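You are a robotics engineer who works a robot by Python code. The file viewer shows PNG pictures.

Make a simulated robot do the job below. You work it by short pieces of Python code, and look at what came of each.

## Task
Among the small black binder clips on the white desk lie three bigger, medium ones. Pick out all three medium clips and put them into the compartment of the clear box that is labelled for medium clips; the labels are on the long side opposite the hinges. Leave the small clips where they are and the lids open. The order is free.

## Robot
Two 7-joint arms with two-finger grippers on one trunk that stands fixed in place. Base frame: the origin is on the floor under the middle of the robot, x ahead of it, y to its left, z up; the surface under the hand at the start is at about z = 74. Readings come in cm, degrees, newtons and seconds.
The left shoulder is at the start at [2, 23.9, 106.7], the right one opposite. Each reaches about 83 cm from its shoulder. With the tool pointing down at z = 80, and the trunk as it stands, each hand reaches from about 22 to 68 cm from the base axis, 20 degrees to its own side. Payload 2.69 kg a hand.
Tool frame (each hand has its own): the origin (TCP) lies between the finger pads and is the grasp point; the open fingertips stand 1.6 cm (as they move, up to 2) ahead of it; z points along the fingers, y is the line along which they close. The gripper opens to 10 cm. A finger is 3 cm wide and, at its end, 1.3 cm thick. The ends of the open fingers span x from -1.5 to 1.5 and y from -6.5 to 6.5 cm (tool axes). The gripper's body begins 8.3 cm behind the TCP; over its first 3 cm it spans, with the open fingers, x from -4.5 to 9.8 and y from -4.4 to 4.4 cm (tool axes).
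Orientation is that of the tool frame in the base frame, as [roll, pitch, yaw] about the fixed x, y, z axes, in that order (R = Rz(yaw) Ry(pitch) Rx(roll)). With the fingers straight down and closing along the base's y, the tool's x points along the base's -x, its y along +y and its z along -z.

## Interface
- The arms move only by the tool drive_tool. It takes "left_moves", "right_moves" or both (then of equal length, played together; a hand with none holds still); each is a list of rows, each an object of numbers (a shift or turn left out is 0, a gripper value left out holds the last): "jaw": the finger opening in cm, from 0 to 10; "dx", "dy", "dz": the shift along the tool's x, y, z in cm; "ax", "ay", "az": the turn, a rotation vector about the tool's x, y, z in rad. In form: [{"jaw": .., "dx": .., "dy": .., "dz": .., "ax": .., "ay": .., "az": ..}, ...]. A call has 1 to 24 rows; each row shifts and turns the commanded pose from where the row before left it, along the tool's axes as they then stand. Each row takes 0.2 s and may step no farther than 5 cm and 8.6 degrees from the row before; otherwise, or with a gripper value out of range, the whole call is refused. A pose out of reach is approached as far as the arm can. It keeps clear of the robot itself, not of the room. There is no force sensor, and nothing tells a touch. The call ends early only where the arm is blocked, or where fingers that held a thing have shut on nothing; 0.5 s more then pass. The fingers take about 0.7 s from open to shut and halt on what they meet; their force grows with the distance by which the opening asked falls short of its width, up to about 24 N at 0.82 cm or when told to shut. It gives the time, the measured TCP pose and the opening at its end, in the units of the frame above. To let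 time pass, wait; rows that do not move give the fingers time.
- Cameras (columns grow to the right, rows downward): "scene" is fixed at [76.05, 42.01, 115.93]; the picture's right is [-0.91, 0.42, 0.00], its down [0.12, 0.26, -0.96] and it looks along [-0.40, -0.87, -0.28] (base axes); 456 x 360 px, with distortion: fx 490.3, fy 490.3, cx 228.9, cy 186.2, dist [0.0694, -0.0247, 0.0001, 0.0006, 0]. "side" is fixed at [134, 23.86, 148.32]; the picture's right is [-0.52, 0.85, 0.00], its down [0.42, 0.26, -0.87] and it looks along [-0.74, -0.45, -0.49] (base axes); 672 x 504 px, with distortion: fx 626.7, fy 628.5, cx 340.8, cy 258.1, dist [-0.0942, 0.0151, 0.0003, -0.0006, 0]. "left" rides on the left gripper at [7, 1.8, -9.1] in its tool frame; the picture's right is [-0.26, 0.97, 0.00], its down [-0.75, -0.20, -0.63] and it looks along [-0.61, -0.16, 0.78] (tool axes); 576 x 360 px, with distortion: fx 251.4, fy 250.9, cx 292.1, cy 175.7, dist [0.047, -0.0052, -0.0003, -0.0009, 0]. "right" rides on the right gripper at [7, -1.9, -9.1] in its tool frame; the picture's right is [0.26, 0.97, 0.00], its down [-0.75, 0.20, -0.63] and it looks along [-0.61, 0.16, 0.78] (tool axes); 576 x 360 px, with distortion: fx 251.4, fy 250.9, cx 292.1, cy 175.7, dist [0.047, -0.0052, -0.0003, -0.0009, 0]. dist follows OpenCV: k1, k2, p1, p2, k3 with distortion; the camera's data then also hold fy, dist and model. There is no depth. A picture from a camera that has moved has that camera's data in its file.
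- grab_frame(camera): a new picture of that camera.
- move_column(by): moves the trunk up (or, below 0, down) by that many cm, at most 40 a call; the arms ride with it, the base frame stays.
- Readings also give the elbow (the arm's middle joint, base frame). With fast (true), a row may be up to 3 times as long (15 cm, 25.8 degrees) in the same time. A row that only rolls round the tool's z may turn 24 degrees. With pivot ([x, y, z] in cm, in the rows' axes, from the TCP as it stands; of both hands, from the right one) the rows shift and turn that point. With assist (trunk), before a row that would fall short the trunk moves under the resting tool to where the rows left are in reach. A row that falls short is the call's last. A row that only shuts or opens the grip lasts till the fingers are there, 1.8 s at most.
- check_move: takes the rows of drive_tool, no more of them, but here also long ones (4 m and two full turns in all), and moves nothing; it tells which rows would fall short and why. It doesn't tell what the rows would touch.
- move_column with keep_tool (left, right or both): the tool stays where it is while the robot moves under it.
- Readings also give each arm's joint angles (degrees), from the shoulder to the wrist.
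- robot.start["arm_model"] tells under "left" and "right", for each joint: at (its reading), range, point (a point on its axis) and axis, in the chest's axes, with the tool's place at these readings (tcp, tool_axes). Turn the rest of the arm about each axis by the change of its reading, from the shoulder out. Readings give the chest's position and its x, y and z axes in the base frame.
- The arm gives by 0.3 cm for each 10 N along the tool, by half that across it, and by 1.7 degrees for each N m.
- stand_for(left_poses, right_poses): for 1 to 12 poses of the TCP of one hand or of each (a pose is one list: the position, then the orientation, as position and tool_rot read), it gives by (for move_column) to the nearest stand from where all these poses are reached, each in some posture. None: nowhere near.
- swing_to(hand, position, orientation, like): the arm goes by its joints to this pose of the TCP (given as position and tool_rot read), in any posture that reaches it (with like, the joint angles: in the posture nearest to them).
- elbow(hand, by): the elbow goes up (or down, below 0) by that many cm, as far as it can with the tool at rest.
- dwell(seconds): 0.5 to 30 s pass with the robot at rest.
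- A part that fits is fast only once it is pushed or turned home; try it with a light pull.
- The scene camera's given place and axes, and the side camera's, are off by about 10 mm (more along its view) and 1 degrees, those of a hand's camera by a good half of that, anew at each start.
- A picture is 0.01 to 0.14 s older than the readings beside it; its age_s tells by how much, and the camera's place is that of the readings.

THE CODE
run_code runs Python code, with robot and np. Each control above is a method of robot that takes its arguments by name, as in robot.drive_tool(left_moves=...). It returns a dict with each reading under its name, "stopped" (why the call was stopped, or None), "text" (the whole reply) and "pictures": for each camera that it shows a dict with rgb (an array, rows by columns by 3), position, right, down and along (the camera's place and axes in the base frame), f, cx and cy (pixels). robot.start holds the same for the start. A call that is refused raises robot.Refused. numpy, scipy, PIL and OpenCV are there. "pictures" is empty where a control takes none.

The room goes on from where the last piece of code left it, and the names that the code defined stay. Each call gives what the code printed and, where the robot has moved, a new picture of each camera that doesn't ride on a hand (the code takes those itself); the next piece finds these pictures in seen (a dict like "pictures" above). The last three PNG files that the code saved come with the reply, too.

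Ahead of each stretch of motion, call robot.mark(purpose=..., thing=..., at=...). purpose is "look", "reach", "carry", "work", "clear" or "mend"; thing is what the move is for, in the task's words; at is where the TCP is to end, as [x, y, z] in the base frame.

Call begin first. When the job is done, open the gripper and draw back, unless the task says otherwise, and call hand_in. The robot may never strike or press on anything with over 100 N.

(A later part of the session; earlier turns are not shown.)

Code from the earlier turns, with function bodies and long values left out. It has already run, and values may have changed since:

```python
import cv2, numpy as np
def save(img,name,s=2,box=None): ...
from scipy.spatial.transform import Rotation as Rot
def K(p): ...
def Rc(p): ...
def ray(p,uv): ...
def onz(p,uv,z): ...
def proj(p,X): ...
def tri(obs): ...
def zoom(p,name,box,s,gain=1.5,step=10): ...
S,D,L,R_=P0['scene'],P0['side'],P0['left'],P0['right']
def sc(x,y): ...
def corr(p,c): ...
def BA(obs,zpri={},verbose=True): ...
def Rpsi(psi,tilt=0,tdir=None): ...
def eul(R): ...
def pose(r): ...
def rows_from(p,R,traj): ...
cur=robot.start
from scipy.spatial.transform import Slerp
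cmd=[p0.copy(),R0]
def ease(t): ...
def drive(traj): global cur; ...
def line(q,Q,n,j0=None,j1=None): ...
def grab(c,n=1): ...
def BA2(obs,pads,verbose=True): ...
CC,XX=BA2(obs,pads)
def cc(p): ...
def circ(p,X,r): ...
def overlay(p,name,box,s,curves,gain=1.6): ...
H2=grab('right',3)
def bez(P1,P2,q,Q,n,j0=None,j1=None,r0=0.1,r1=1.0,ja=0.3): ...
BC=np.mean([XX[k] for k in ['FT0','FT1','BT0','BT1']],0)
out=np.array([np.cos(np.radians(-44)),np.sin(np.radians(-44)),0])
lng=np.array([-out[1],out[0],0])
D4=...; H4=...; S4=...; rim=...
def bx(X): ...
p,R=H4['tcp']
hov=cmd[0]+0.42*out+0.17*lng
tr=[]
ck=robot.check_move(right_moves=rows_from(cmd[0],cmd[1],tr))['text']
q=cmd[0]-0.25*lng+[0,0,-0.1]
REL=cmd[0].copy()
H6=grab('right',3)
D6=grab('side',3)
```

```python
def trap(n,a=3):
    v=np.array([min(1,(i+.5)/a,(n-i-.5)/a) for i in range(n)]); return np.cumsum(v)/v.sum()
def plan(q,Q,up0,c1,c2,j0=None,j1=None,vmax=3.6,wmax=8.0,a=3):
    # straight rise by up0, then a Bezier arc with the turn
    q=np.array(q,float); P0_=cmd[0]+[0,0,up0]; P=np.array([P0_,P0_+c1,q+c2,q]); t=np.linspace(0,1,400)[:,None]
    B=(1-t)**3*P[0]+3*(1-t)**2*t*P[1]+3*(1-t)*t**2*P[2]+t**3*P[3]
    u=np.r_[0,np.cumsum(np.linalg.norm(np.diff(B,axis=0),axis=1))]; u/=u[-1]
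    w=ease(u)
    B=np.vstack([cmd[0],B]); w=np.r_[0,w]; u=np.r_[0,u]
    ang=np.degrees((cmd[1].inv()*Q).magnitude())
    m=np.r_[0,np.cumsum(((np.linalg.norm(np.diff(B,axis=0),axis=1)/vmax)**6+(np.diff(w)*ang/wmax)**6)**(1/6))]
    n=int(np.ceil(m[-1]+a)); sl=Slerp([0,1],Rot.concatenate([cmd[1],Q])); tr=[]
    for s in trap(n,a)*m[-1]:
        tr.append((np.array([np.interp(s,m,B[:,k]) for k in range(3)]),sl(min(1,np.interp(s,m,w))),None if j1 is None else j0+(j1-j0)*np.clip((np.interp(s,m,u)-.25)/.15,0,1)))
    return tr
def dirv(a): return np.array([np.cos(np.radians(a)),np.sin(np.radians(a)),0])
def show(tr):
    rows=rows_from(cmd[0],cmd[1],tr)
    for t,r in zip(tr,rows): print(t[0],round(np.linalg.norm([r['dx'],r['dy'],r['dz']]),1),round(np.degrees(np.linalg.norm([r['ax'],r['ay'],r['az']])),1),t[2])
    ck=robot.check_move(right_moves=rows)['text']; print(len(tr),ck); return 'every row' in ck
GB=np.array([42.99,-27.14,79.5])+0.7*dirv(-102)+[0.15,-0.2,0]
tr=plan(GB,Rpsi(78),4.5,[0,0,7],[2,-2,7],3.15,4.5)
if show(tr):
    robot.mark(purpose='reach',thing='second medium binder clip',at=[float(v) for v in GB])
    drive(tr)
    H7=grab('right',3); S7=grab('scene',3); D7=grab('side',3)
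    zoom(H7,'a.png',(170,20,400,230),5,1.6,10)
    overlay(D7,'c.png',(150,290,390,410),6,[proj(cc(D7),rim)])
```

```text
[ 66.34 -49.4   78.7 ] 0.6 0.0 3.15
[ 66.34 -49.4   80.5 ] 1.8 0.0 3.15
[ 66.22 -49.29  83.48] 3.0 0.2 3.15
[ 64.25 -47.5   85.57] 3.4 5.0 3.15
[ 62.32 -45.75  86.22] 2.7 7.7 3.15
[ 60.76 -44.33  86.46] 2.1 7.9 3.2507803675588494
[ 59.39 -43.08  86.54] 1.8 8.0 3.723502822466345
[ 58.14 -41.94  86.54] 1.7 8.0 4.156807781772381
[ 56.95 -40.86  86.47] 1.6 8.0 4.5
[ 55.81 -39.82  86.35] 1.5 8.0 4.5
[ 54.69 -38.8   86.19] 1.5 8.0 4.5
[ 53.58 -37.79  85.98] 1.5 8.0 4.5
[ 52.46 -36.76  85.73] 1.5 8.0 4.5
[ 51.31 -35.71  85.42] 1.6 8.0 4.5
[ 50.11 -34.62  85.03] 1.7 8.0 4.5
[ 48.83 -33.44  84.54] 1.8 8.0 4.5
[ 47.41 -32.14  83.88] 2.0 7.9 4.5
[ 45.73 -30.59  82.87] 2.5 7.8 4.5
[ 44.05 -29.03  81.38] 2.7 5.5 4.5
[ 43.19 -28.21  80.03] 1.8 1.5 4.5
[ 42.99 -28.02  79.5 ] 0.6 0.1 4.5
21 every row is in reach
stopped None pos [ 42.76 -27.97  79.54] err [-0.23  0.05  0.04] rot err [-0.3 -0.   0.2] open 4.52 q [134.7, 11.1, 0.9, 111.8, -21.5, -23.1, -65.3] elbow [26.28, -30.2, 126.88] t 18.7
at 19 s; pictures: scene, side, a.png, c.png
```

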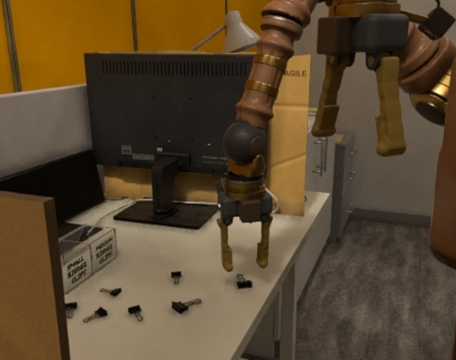

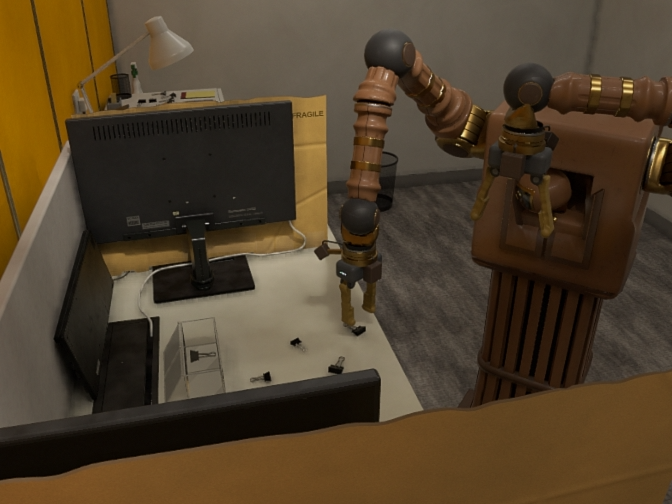

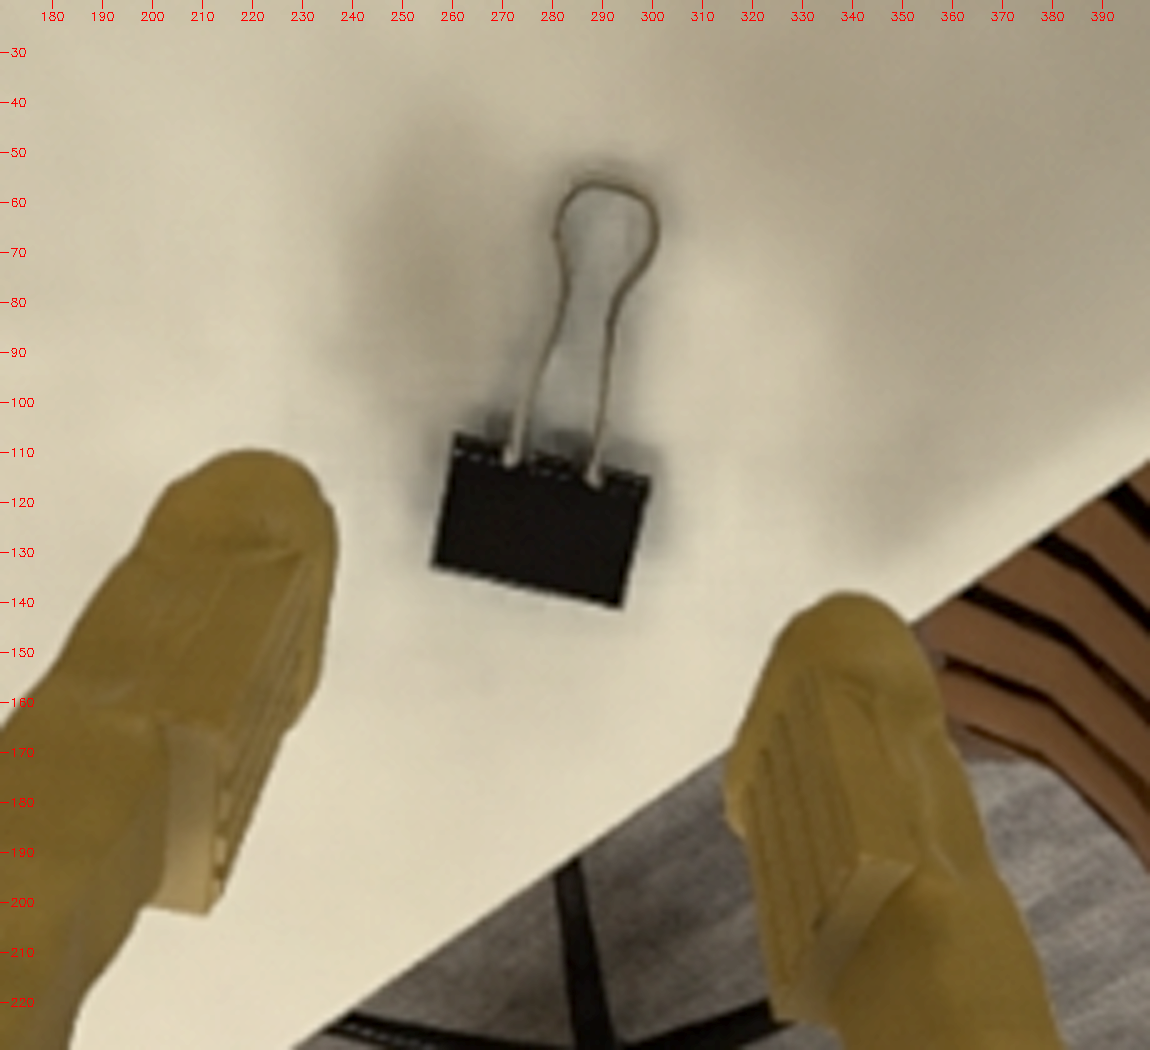

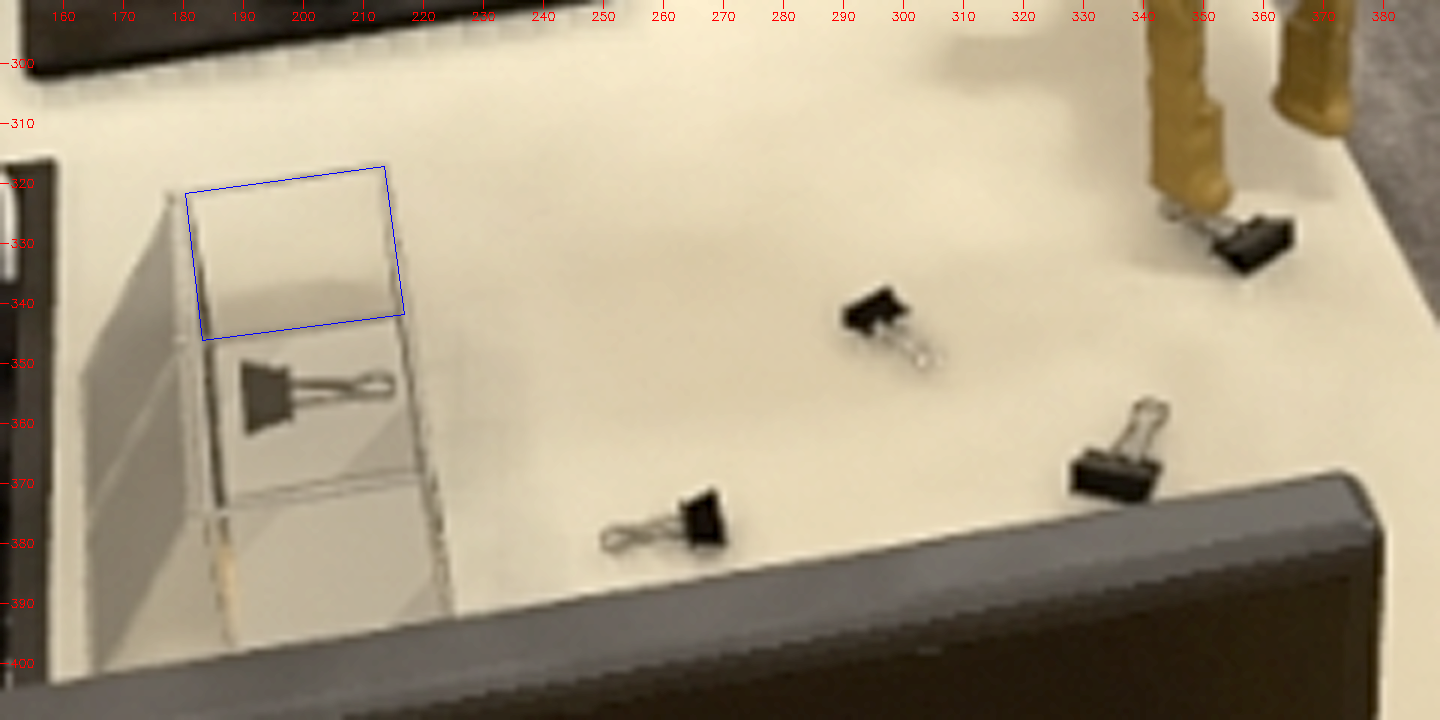

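```python
def intool(H,pts):
    o=[H['tcp'][1].inv().apply(onz(cc(H),uv,z)-H['tcp'][0]) for uv,z in zip(pts,[74.4,74.4,75.12,75.12,74.27])]
    print(np.array(o)); return np.array(o)
a=intool(H2,[(258.7,132.5),(306,143.5),(252.3,164),(298.3,174),(299,77)])
b=intool(H7,[(260.5,106.2),(299.7,115),(255.8,133),(294,141.3),(292.5,57)])
print(bx(onz(cc(D7),(193.5,356),74.9)),bx(onz(cc(D7),(215,353.7),74.5)))
```

```text
[[ 0.85 -1.38  1.64]
 [ 0.85  1.06  1.62]
 [-0.6  -1.38  0.92]
 [-0.62  1.06  0.9 ]
 [ 3.89 -0.17  1.75]]
[[ 0.74 -1.31  5.13]
 [ 0.8   1.15  5.15]
 [-0.74 -1.27  4.41]
 [-0.71  1.19  4.43]
 [ 3.88 -0.14  5.27]]
[ 1.53  0.32 74.9 ] [-2.53  0.03 74.5 ]
at 19 s; pictures: none, as the robot has not moved
```

```python
q=cmd[0]+cmd[1].apply([0,-0.07,0]); q[2]=76.17
robot.mark(purpose='reach',thing='second medium binder clip',at=[float(v) for v in q])
Q=Rpsi(78.8)
drive(line(q,Q,5)+[(q,Q,None),(q,Q,1.5)])
H8=grab('right',3); S8=grab('scene',3)
zoom(H8,'a.png',(170,30,400,230),5,1.6,10)
zoom(S8,'b.png',(205,235,285,305),10,1.6)
```

```text
stopped None pos [ 42.91 -27.97  76.18] err [-0.15  0.07  0.01] rot err [-0.1  0.1  0.2] open 2.56 q [129.1, 10.5, 0.9, 109.9, -22.3, -19.3, -65.2] elbow [28.53, -29.76, 124.48] t 20.8
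at 21 s; pictures: scene, side, a.png, b.png
```

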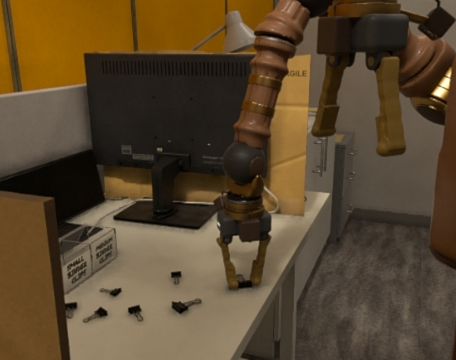

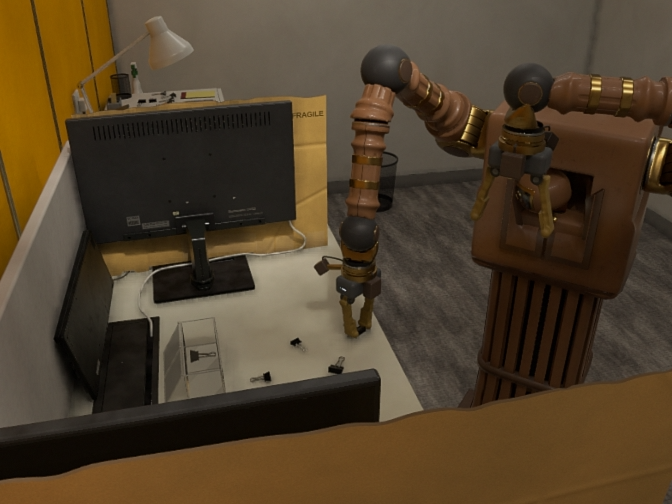

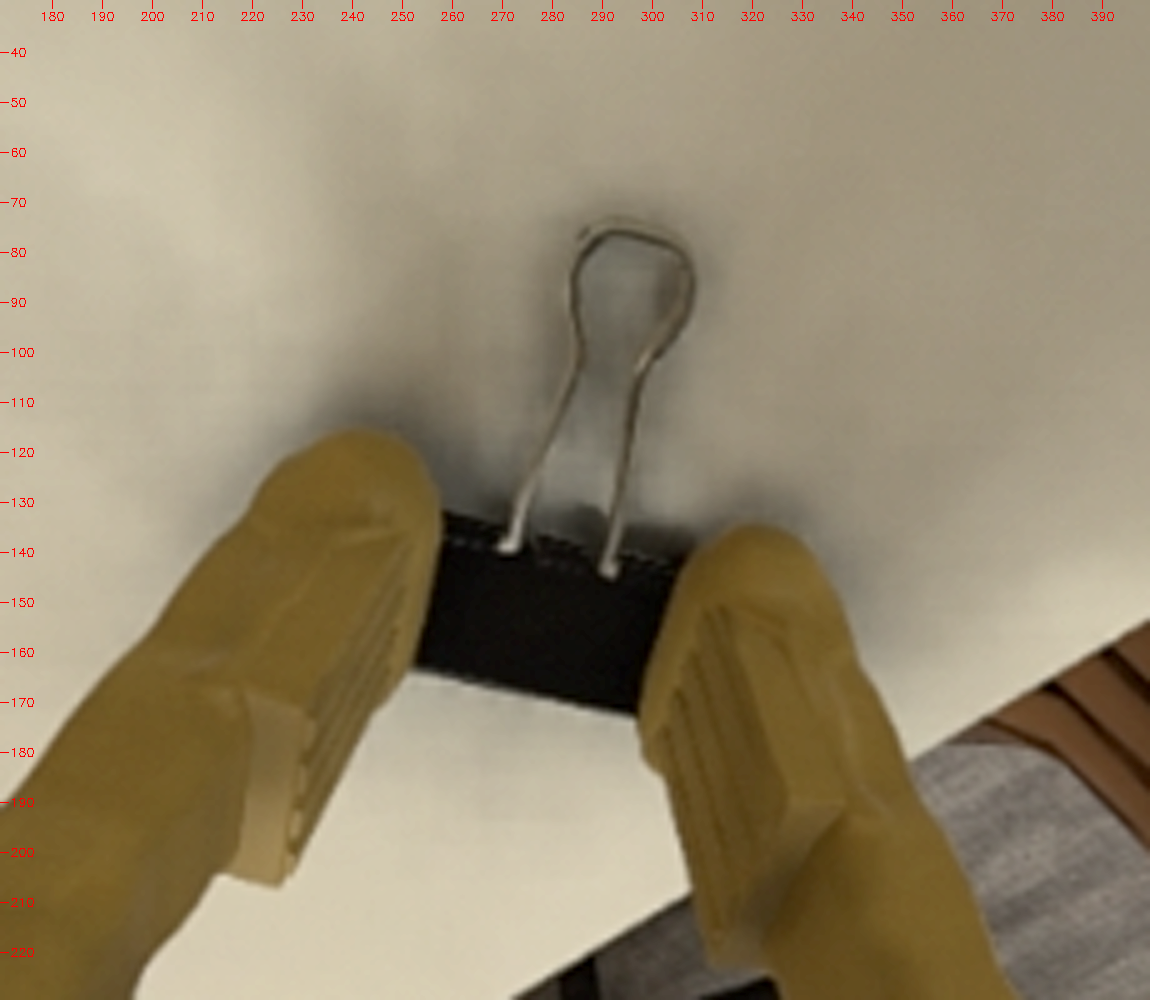

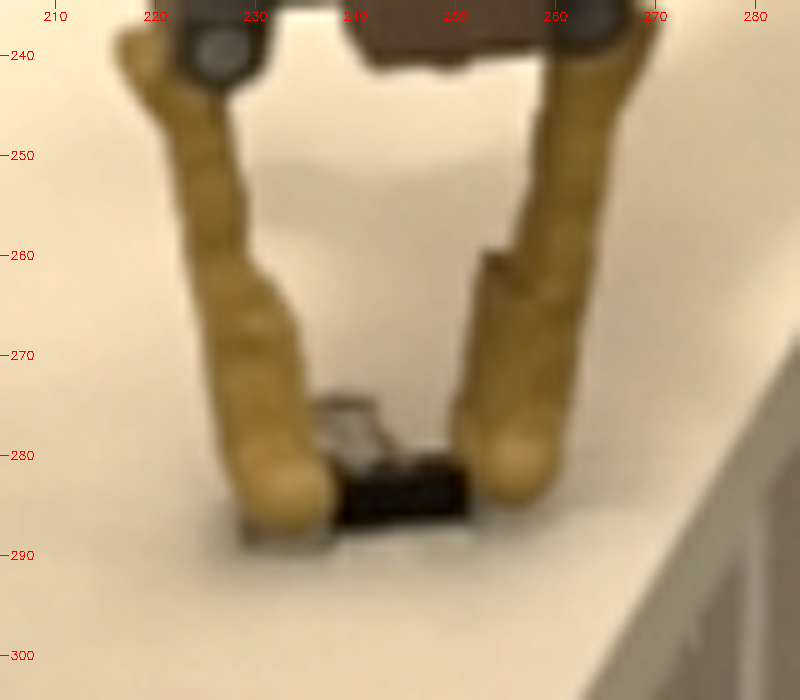

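```python
q=REL+0.05*out; q[2]=84.5
tr=plan(q,Rpsi(-44,26),1.0,[0,0,12],[-2,2,6])
if show(tr):
    robot.mark(purpose='carry',thing='second medium binder clip to the medium compartment',at=[float(v) for v in q])
    drive(tr); print(bx(pose(cur)[0]))
    H9=grab('right',3); D9=grab('side',3)
    overlay(H9,'a.png',(100,0,480,300),4,[proj(cc(H9),rim)])
    zoom(D9,'c.png',(150,250,290,410),6,1.6)
```

```text
[ 43.06 -28.04  76.75] 0.6 0.0 None
[ 43.15 -28.12  78.47] 1.7 0.4 None
[ 43.93 -28.83  81.08] 2.8 3.8 None
[ 45.35 -30.12  83.17] 2.8 7.1 None
[ 46.71 -31.36  84.46] 2.2 7.6 None
[ 47.98 -32.52  85.34] 1.9 7.6 None
[ 49.19 -33.62  86.01] 1.8 7.7 None
[ 50.35 -34.69  86.53] 1.7 7.7 None
[ 51.49 -35.72  86.94] 1.6 7.7 None
[ 52.61 -36.75  87.28] 1.6 7.7 None
[ 53.74 -37.77  87.54] 1.5 7.7 None
[ 54.87 -38.81  87.74] 1.6 7.7 None
[ 56.03 -39.87  87.88] 1.6 7.7 None
[ 57.24 -40.98  87.97] 1.6 7.7 None
[ 58.51 -42.15  87.98] 1.7 7.7 None
[ 59.9  -43.42  87.9 ] 1.9 7.7 None
[ 61.46 -44.85  87.67] 2.1 7.6 None
[ 63.36 -46.6   87.13] 2.6 7.4 None
[ 65.21 -48.33  86.1 ] 2.7 4.8 None
[ 66.16 -49.23  84.99] 1.7 1.3 None
[ 66.38 -49.44  84.5 ] 0.6 0.1 None
21 every row is in reach
stopped None pos [ 66.08 -49.43  84.59] err [-0.3   0.01  0.09] rot err [ 0.06  0.1  -0.09] open 2.56 q [108.0, 8.7, -29.5, 47.2, 19.6, -39.7, 19.0] elbow [33.1, -30.23, 113.85] t 26.1
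[ 0.55 -0.28 84.59]
at 26 s; pictures: scene, side, a.png, c.png
```

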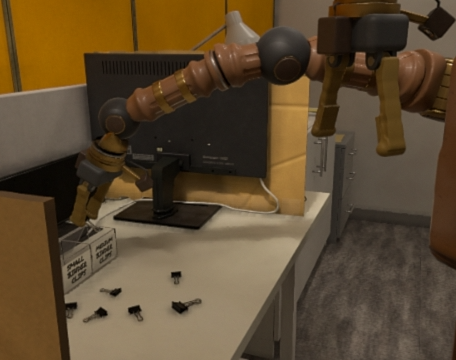

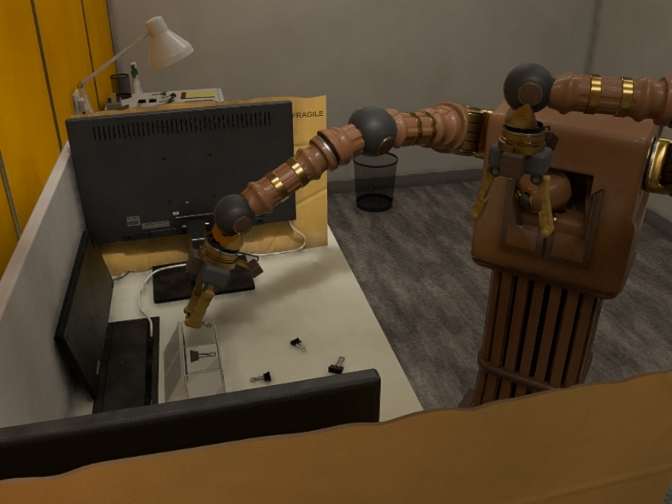

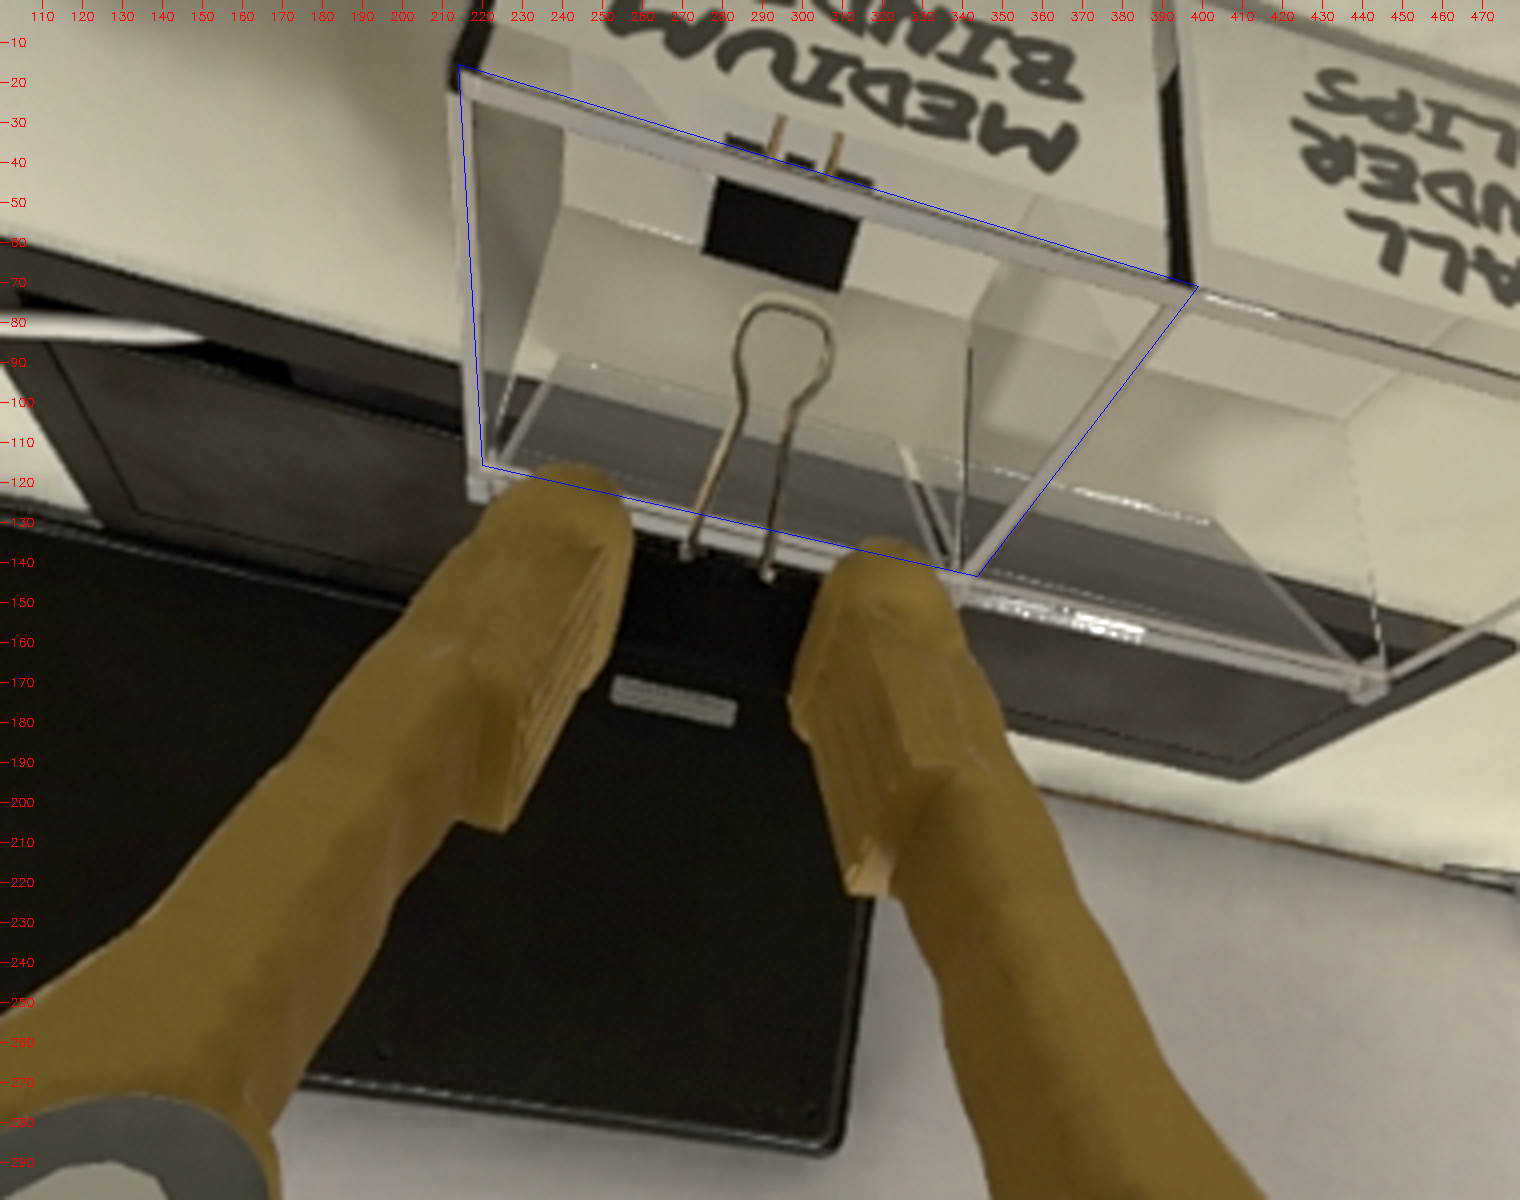

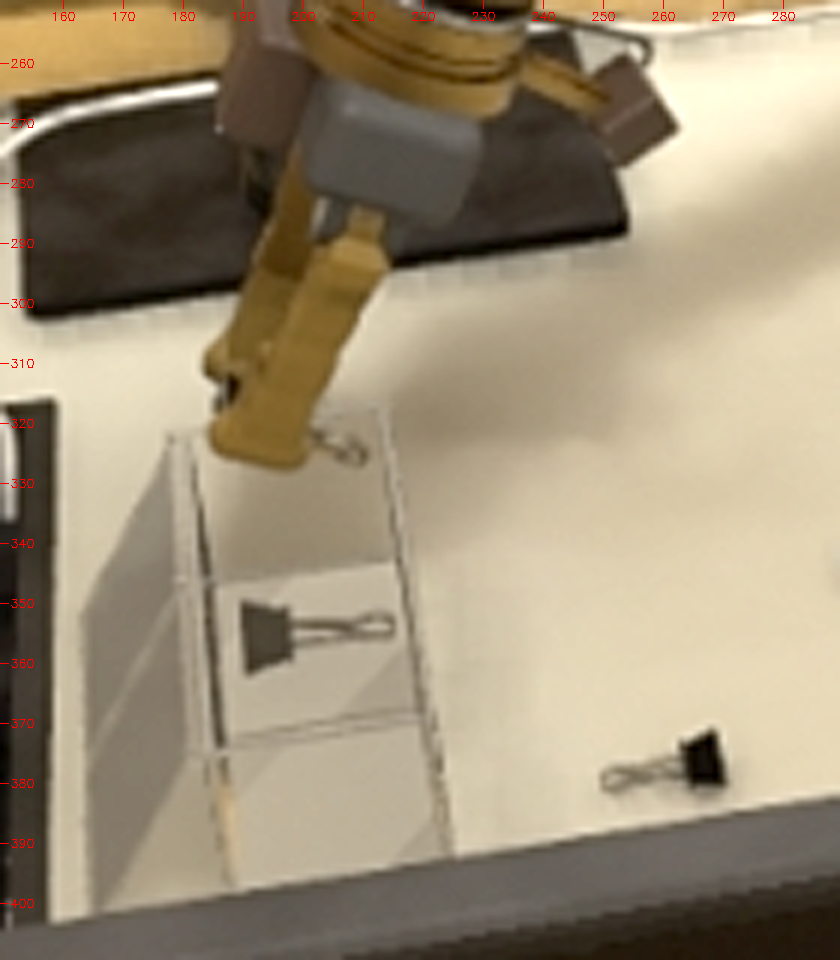

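```python
q=cmd[0].copy(); q[2]=78.45
robot.mark(purpose='carry',thing='second medium binder clip into the medium compartment',at=[float(v) for v in q])
drive(line(q,cmd[1],6)); print(bx(pose(cur)[0]))
if cur['stopped'] is None and abs(pose(cur)[0][2]-q[2])<0.4:
    robot.mark(purpose='clear',thing='second medium binder clip',at=[float(v) for v in q])
    drive([(q,cmd[1],3.15)])
H10=grab('right',3); D10=grab('side',3)
overlay(H10,'a.png',(60,0,520,330),2.5,[proj(cc(H10),rim)])
overlay(D10,'c.png',(150,270,290,410),6,[proj(cc(D10),rim)])
```

```text
stopped None pos [ 66.15 -49.31  78.49] err [-0.23  0.13  0.04] rot err [0.49 0.4  0.18] open 2.56 q [99.6, 9.8, -28.4, 41.6, 19.9, -37.3, 21.4] elbow [33.24, -31.03, 108.89] t 28.0
[ 0.52 -0.15 78.49]
stopped None pos [ 66.21 -49.34  78.49] err [-0.17  0.1   0.04] rot err [ 0.5  0.5 -0. ] open 3.16 q [99.3, 9.9, -28.5, 41.0, 19.8, -37.8, 21.7] elbow [33.67, -31.08, 109.13] t 28.9
at 29 s; pictures: scene, side, a.png, c.png
```

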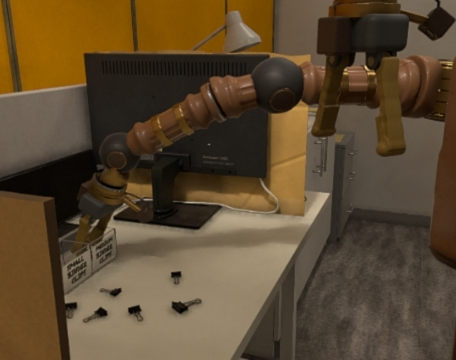

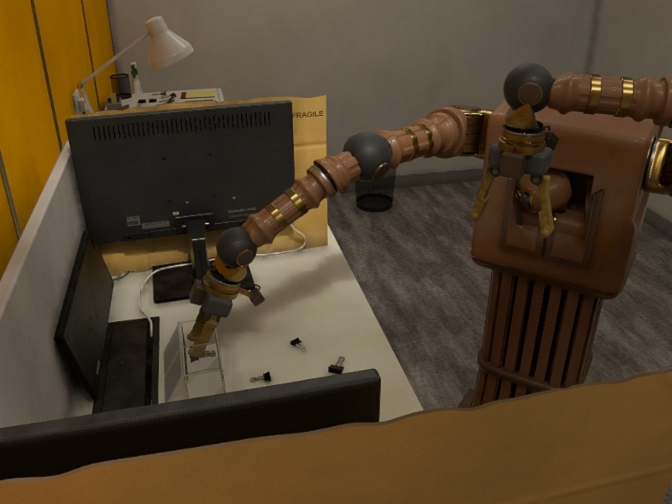

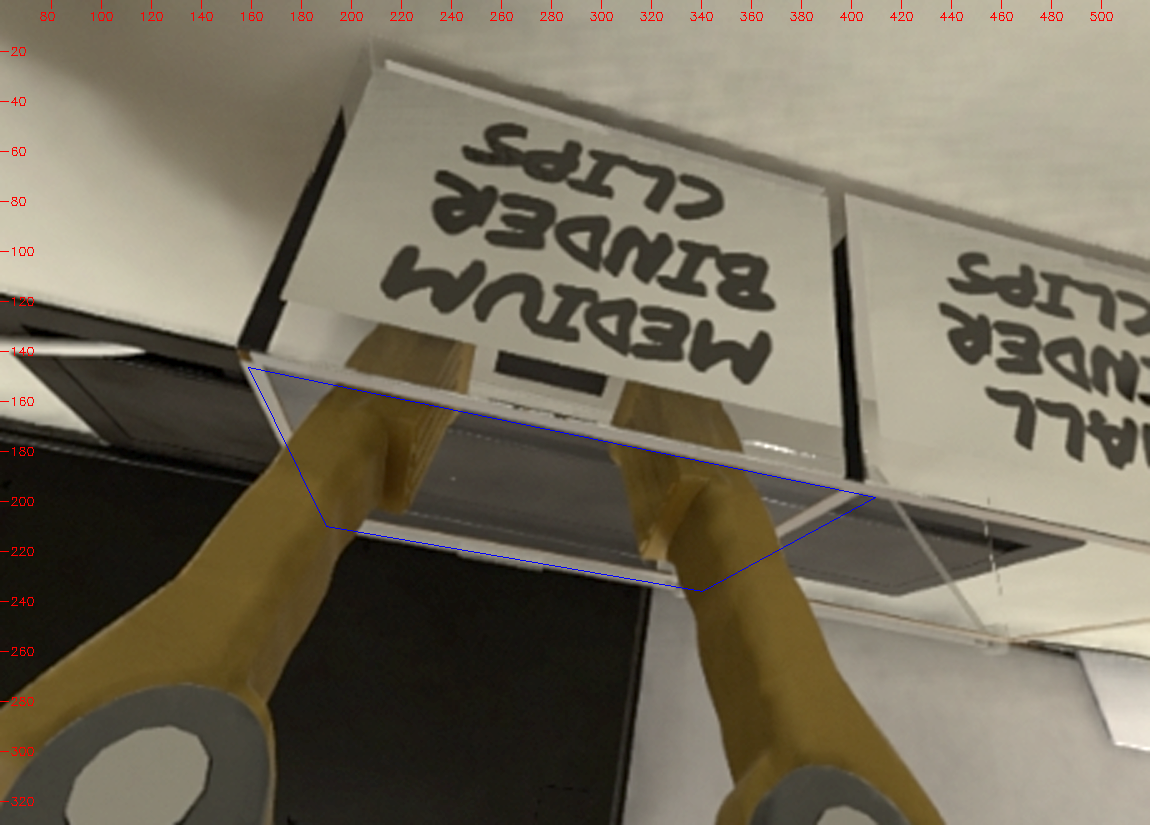

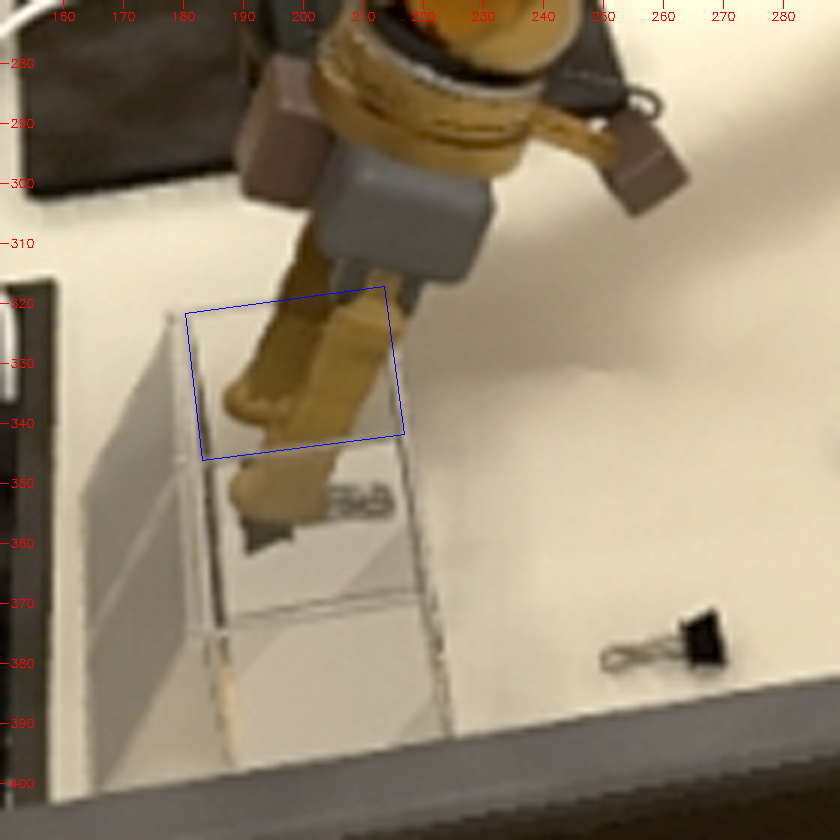

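```python
GC=np.array([56.33,-25.14,79.5])+0.7*dirv(-167)+[0.2,-0.1,0]
tr=plan(GC,Rpsi(13),4.2,[0,0,7],[1,-2,7],3.15,4.5)
if show(tr):
    robot.mark(purpose='reach',thing='third medium binder clip',at=[float(v) for v in GC])
    drive(tr)
    H11=grab('right',3); D11=grab('side',3)
    zoom(H11,'a.png',(170,20,400,250),5,1.6,10)
    overlay(D11,'c.png',(150,290,390,410),6,[proj(cc(D11),rim)])
```

```text
[ 66.38 -49.44  79.  ] 0.6 0.0 3.15
[ 66.38 -49.44  80.66] 1.7 0.0 3.15
[ 66.34 -49.34  83.41] 2.8 0.1 3.15
[ 65.42 -47.23  85.64] 3.2 3.0 3.15
[ 64.22 -44.45  86.41] 3.1 5.8 3.15
[ 63.13 -41.94  86.58] 2.8 6.9 3.865395688108883
[ 62.14 -39.66  86.49] 2.5 7.1 4.5
[ 61.2  -37.51  86.23] 2.4 7.2 4.5
[ 60.28 -35.39  85.81] 2.3 7.2 4.5
[ 59.33 -33.22  85.22] 2.4 7.2 4.5
[ 58.32 -30.92  84.36] 2.7 7.0 4.5
[ 57.22 -28.42  83.03] 3.0 6.3 4.5
[ 56.34 -26.45  81.36] 2.7 3.5 4.5
[ 55.94 -25.58  80.01] 1.7 0.9 4.5
[ 55.85 -25.4   79.5 ] 0.6 0.1 4.5
15 every row is in reach
stopped None pos [ 55.73 -25.21  79.48] err [-0.12  0.19 -0.02] rot err [-0.2  0.2 -0.1] open 4.49 q [120.1, -3.3, -7.0, 76.7, 11.4, -43.5, -22.1] elbow [31.26, -22.73, 120.29] t 32.3
at 32 s; pictures: scene, side, a.png, c.png
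```

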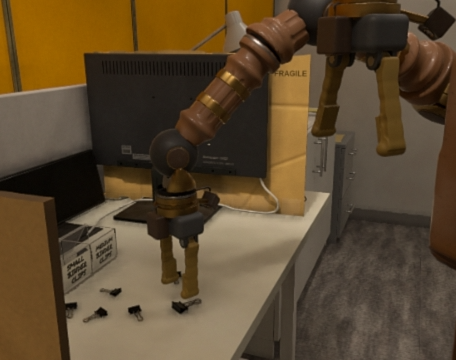

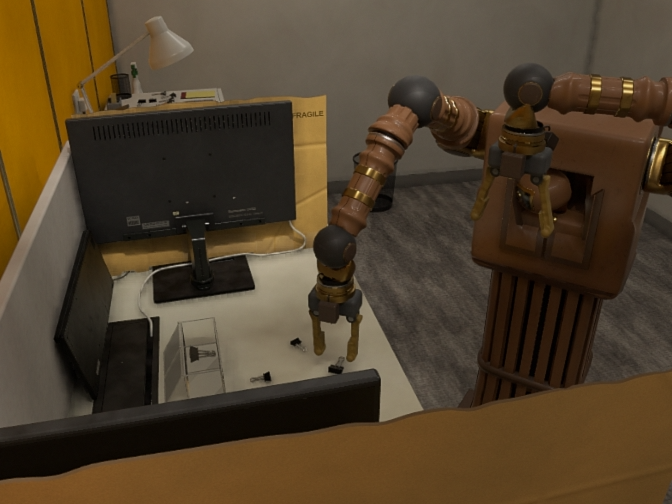

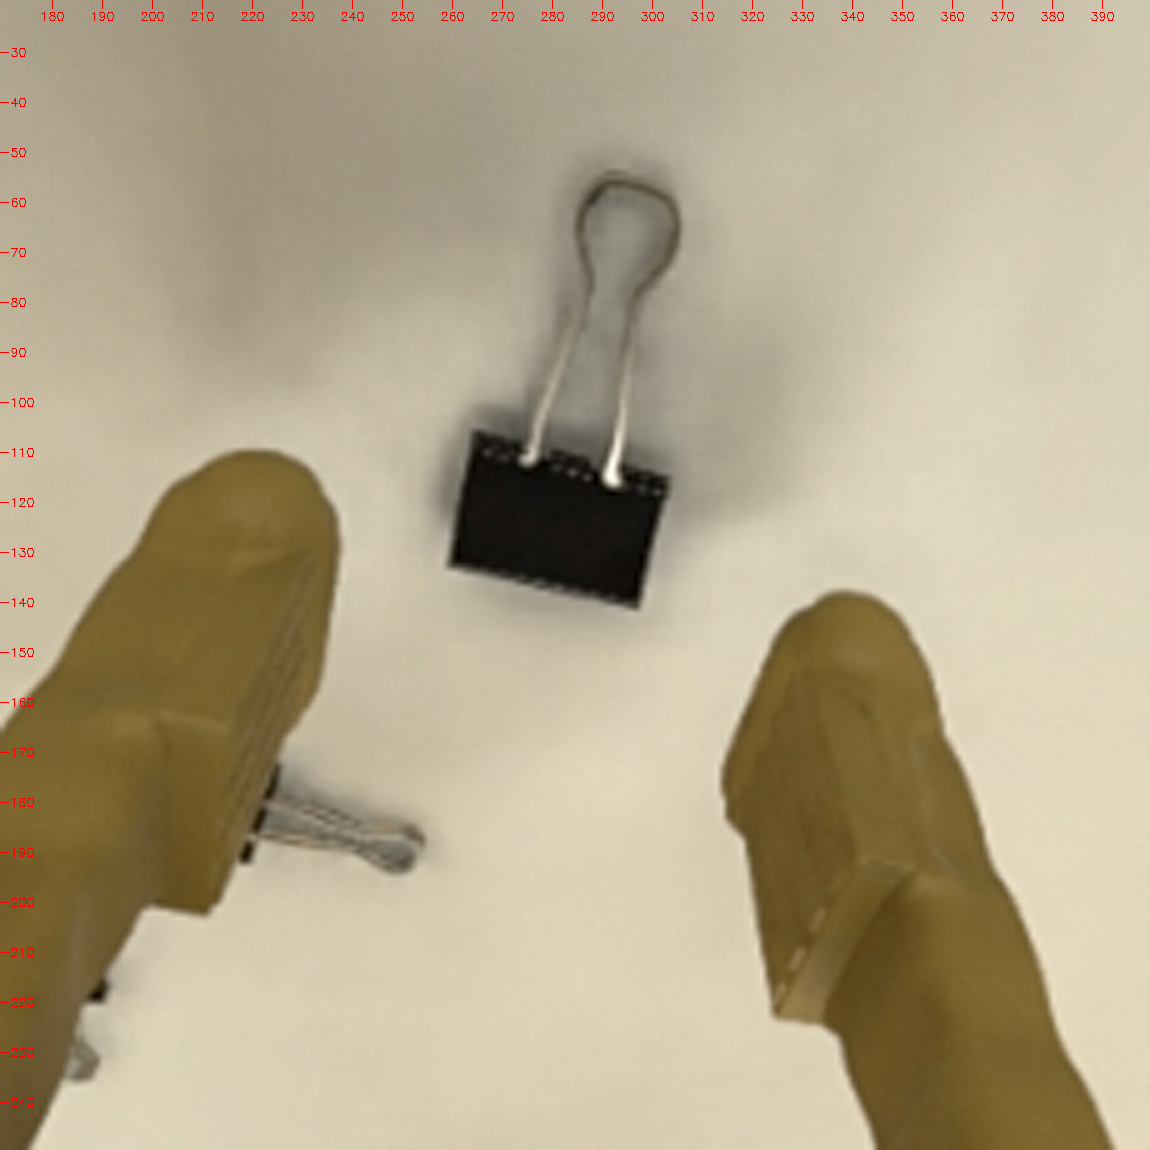

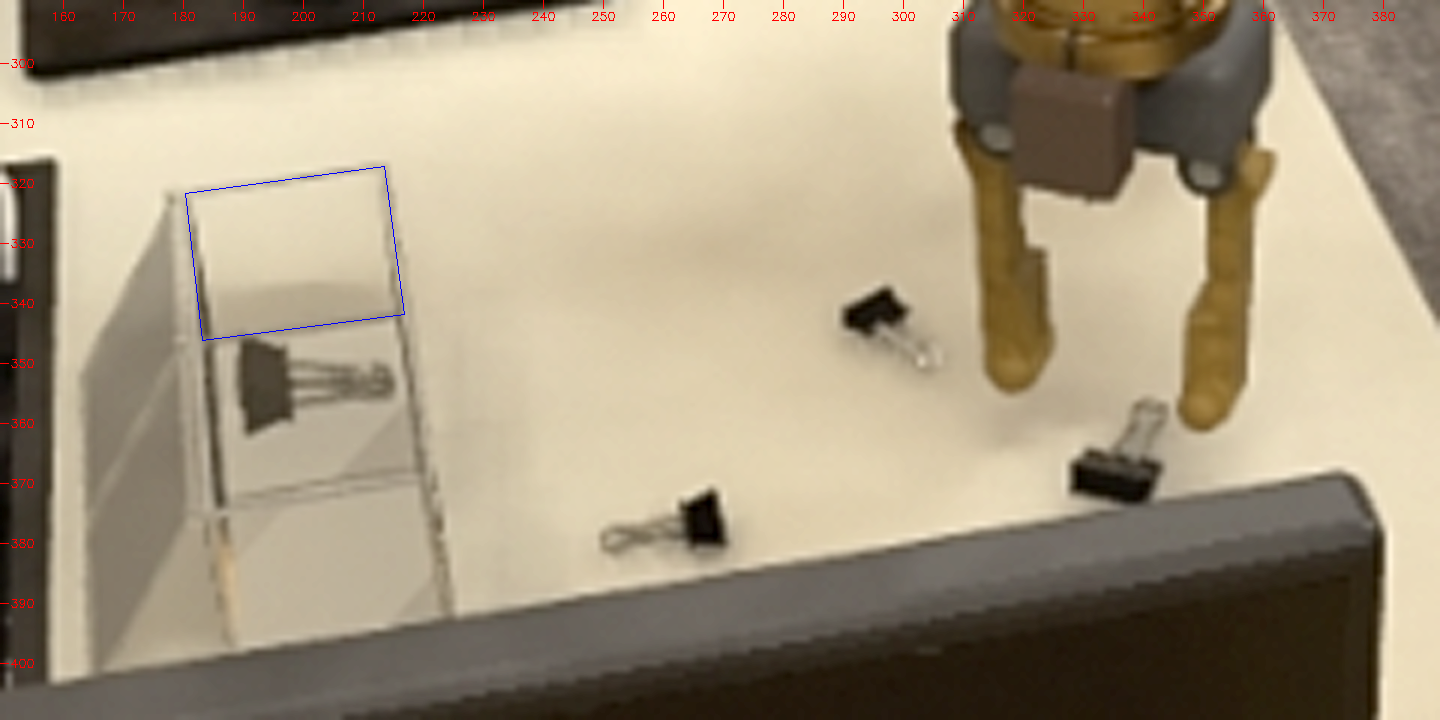

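```python
b=intool(H11,[(264.2,106),(303.5,115),(259,133),(297.3,141.3),(297,56)])
q=cmd[0]+cmd[1].apply([b[2:4,0].mean()+0.72,b[:4,1].mean(),0]); q[2]=76.18
robot.mark(purpose='reach',thing='third medium binder clip',at=[float(v) for v in q])
Q=cmd[1]
drive(line(q,Q,5)+[(q,Q,None),(q,Q,1.5)])
H12=grab('right',3); S12=grab('scene',3)
zoom(H12,'a.png',(170,30,400,230),5,1.6,10)
```

```text
[[ 0.78 -1.23  5.08]
 [ 0.82  1.24  5.09]
 [-0.71 -1.22  4.35]
 [-0.68  1.25  4.36]
 [ 3.94 -0.04  5.22]]
stopped None pos [ 55.63 -25.36  76.11] err [-0.19  0.03 -0.07] rot err [-0.2  0.2 -0.1] open 2.58 q [115.7, -2.8, -6.7, 75.1, 11.4, -40.7, -22.1] elbow [32.28, -22.43, 118.07] t 34.3
at 34 s; pictures: scene, side, a.png
```

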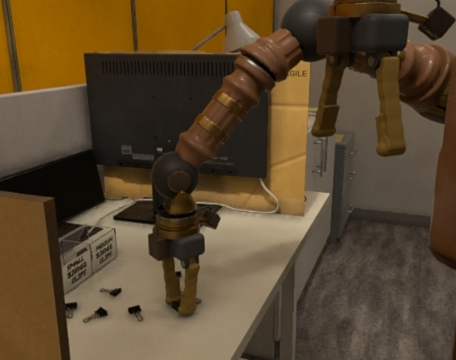

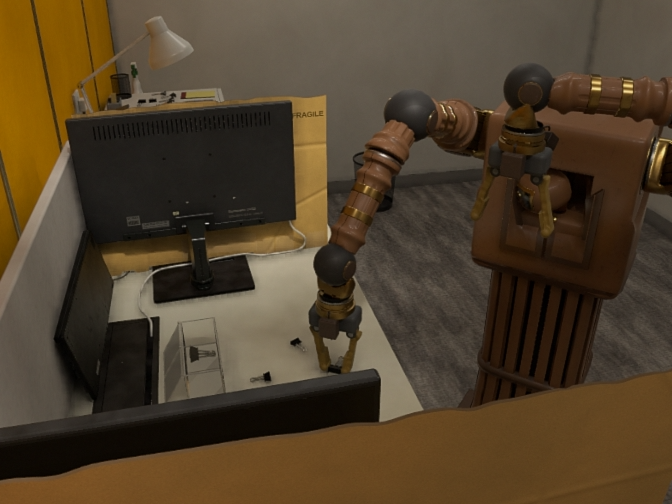

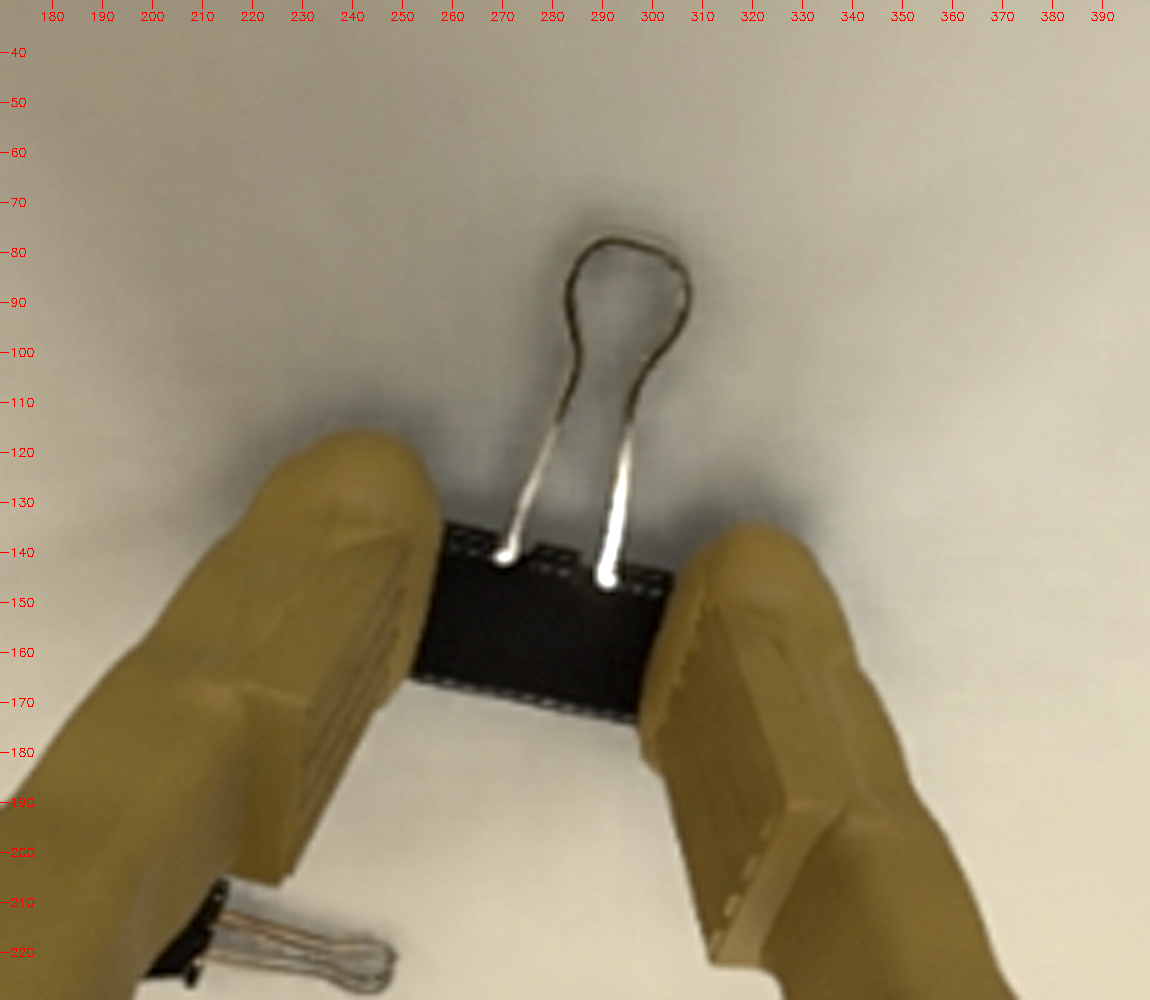

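```python
q=REL+0.03*out; q[2]=84.5
tr=plan(q,Rpsi(-44,26),1.0,[0,0,12],[-1,2,6])
if show(tr):
    robot.mark(purpose='carry',thing='third medium binder clip to the medium compartment',at=[float(v) for v in q])
    drive(tr); print(bx(pose(cur)[0]))
    H13=grab('right',3); D13=grab('side',3)
    overlay(H13,'a.png',(100,0,480,300),4,[proj(cc(H13),rim)])
    zoom(D13,'c.png',(150,250,290,410),6,1.6)
```

```text
[ 55.82 -25.39  76.76] 0.6 0.0 None
[ 55.86 -25.48  78.48] 1.7 0.3 None
[ 56.23 -26.34  81.18] 2.9 2.5 None
[ 57.08 -28.3   83.73] 3.3 5.6 None
[ 58.08 -30.6   85.43] 3.0 6.9 None
[ 59.09 -32.92  86.53] 2.8 7.3 None
[ 60.09 -35.23  87.27] 2.6 7.4 None
[ 61.12 -37.58  87.74] 2.6 7.4 None
[ 62.2  -40.06  87.97] 2.7 7.3 None
[ 63.38 -42.75  87.9 ] 2.9 7.1 None
[ 64.68 -45.69  87.35] 3.3 6.1 None
[ 65.74 -48.08  86.22] 2.9 3.3 None
[ 66.25 -49.19  85.02] 1.7 0.8 None
[ 66.36 -49.42  84.5 ] 0.6 0.1 None
14 every row is in reach
stopped None pos [ 66.18 -49.34  84.45] err [-0.18  0.08 -0.05] rot err [ 0.07  0.2  -0.27] open 2.58 q [107.5, 8.1, -30.8, 46.8, 21.2, -40.2, 18.4] elbow [32.83, -29.72, 113.58] t 37.6
[ 0.56 -0.15 84.45]
at 38 s; pictures: scene, side, a.png, c.png
```

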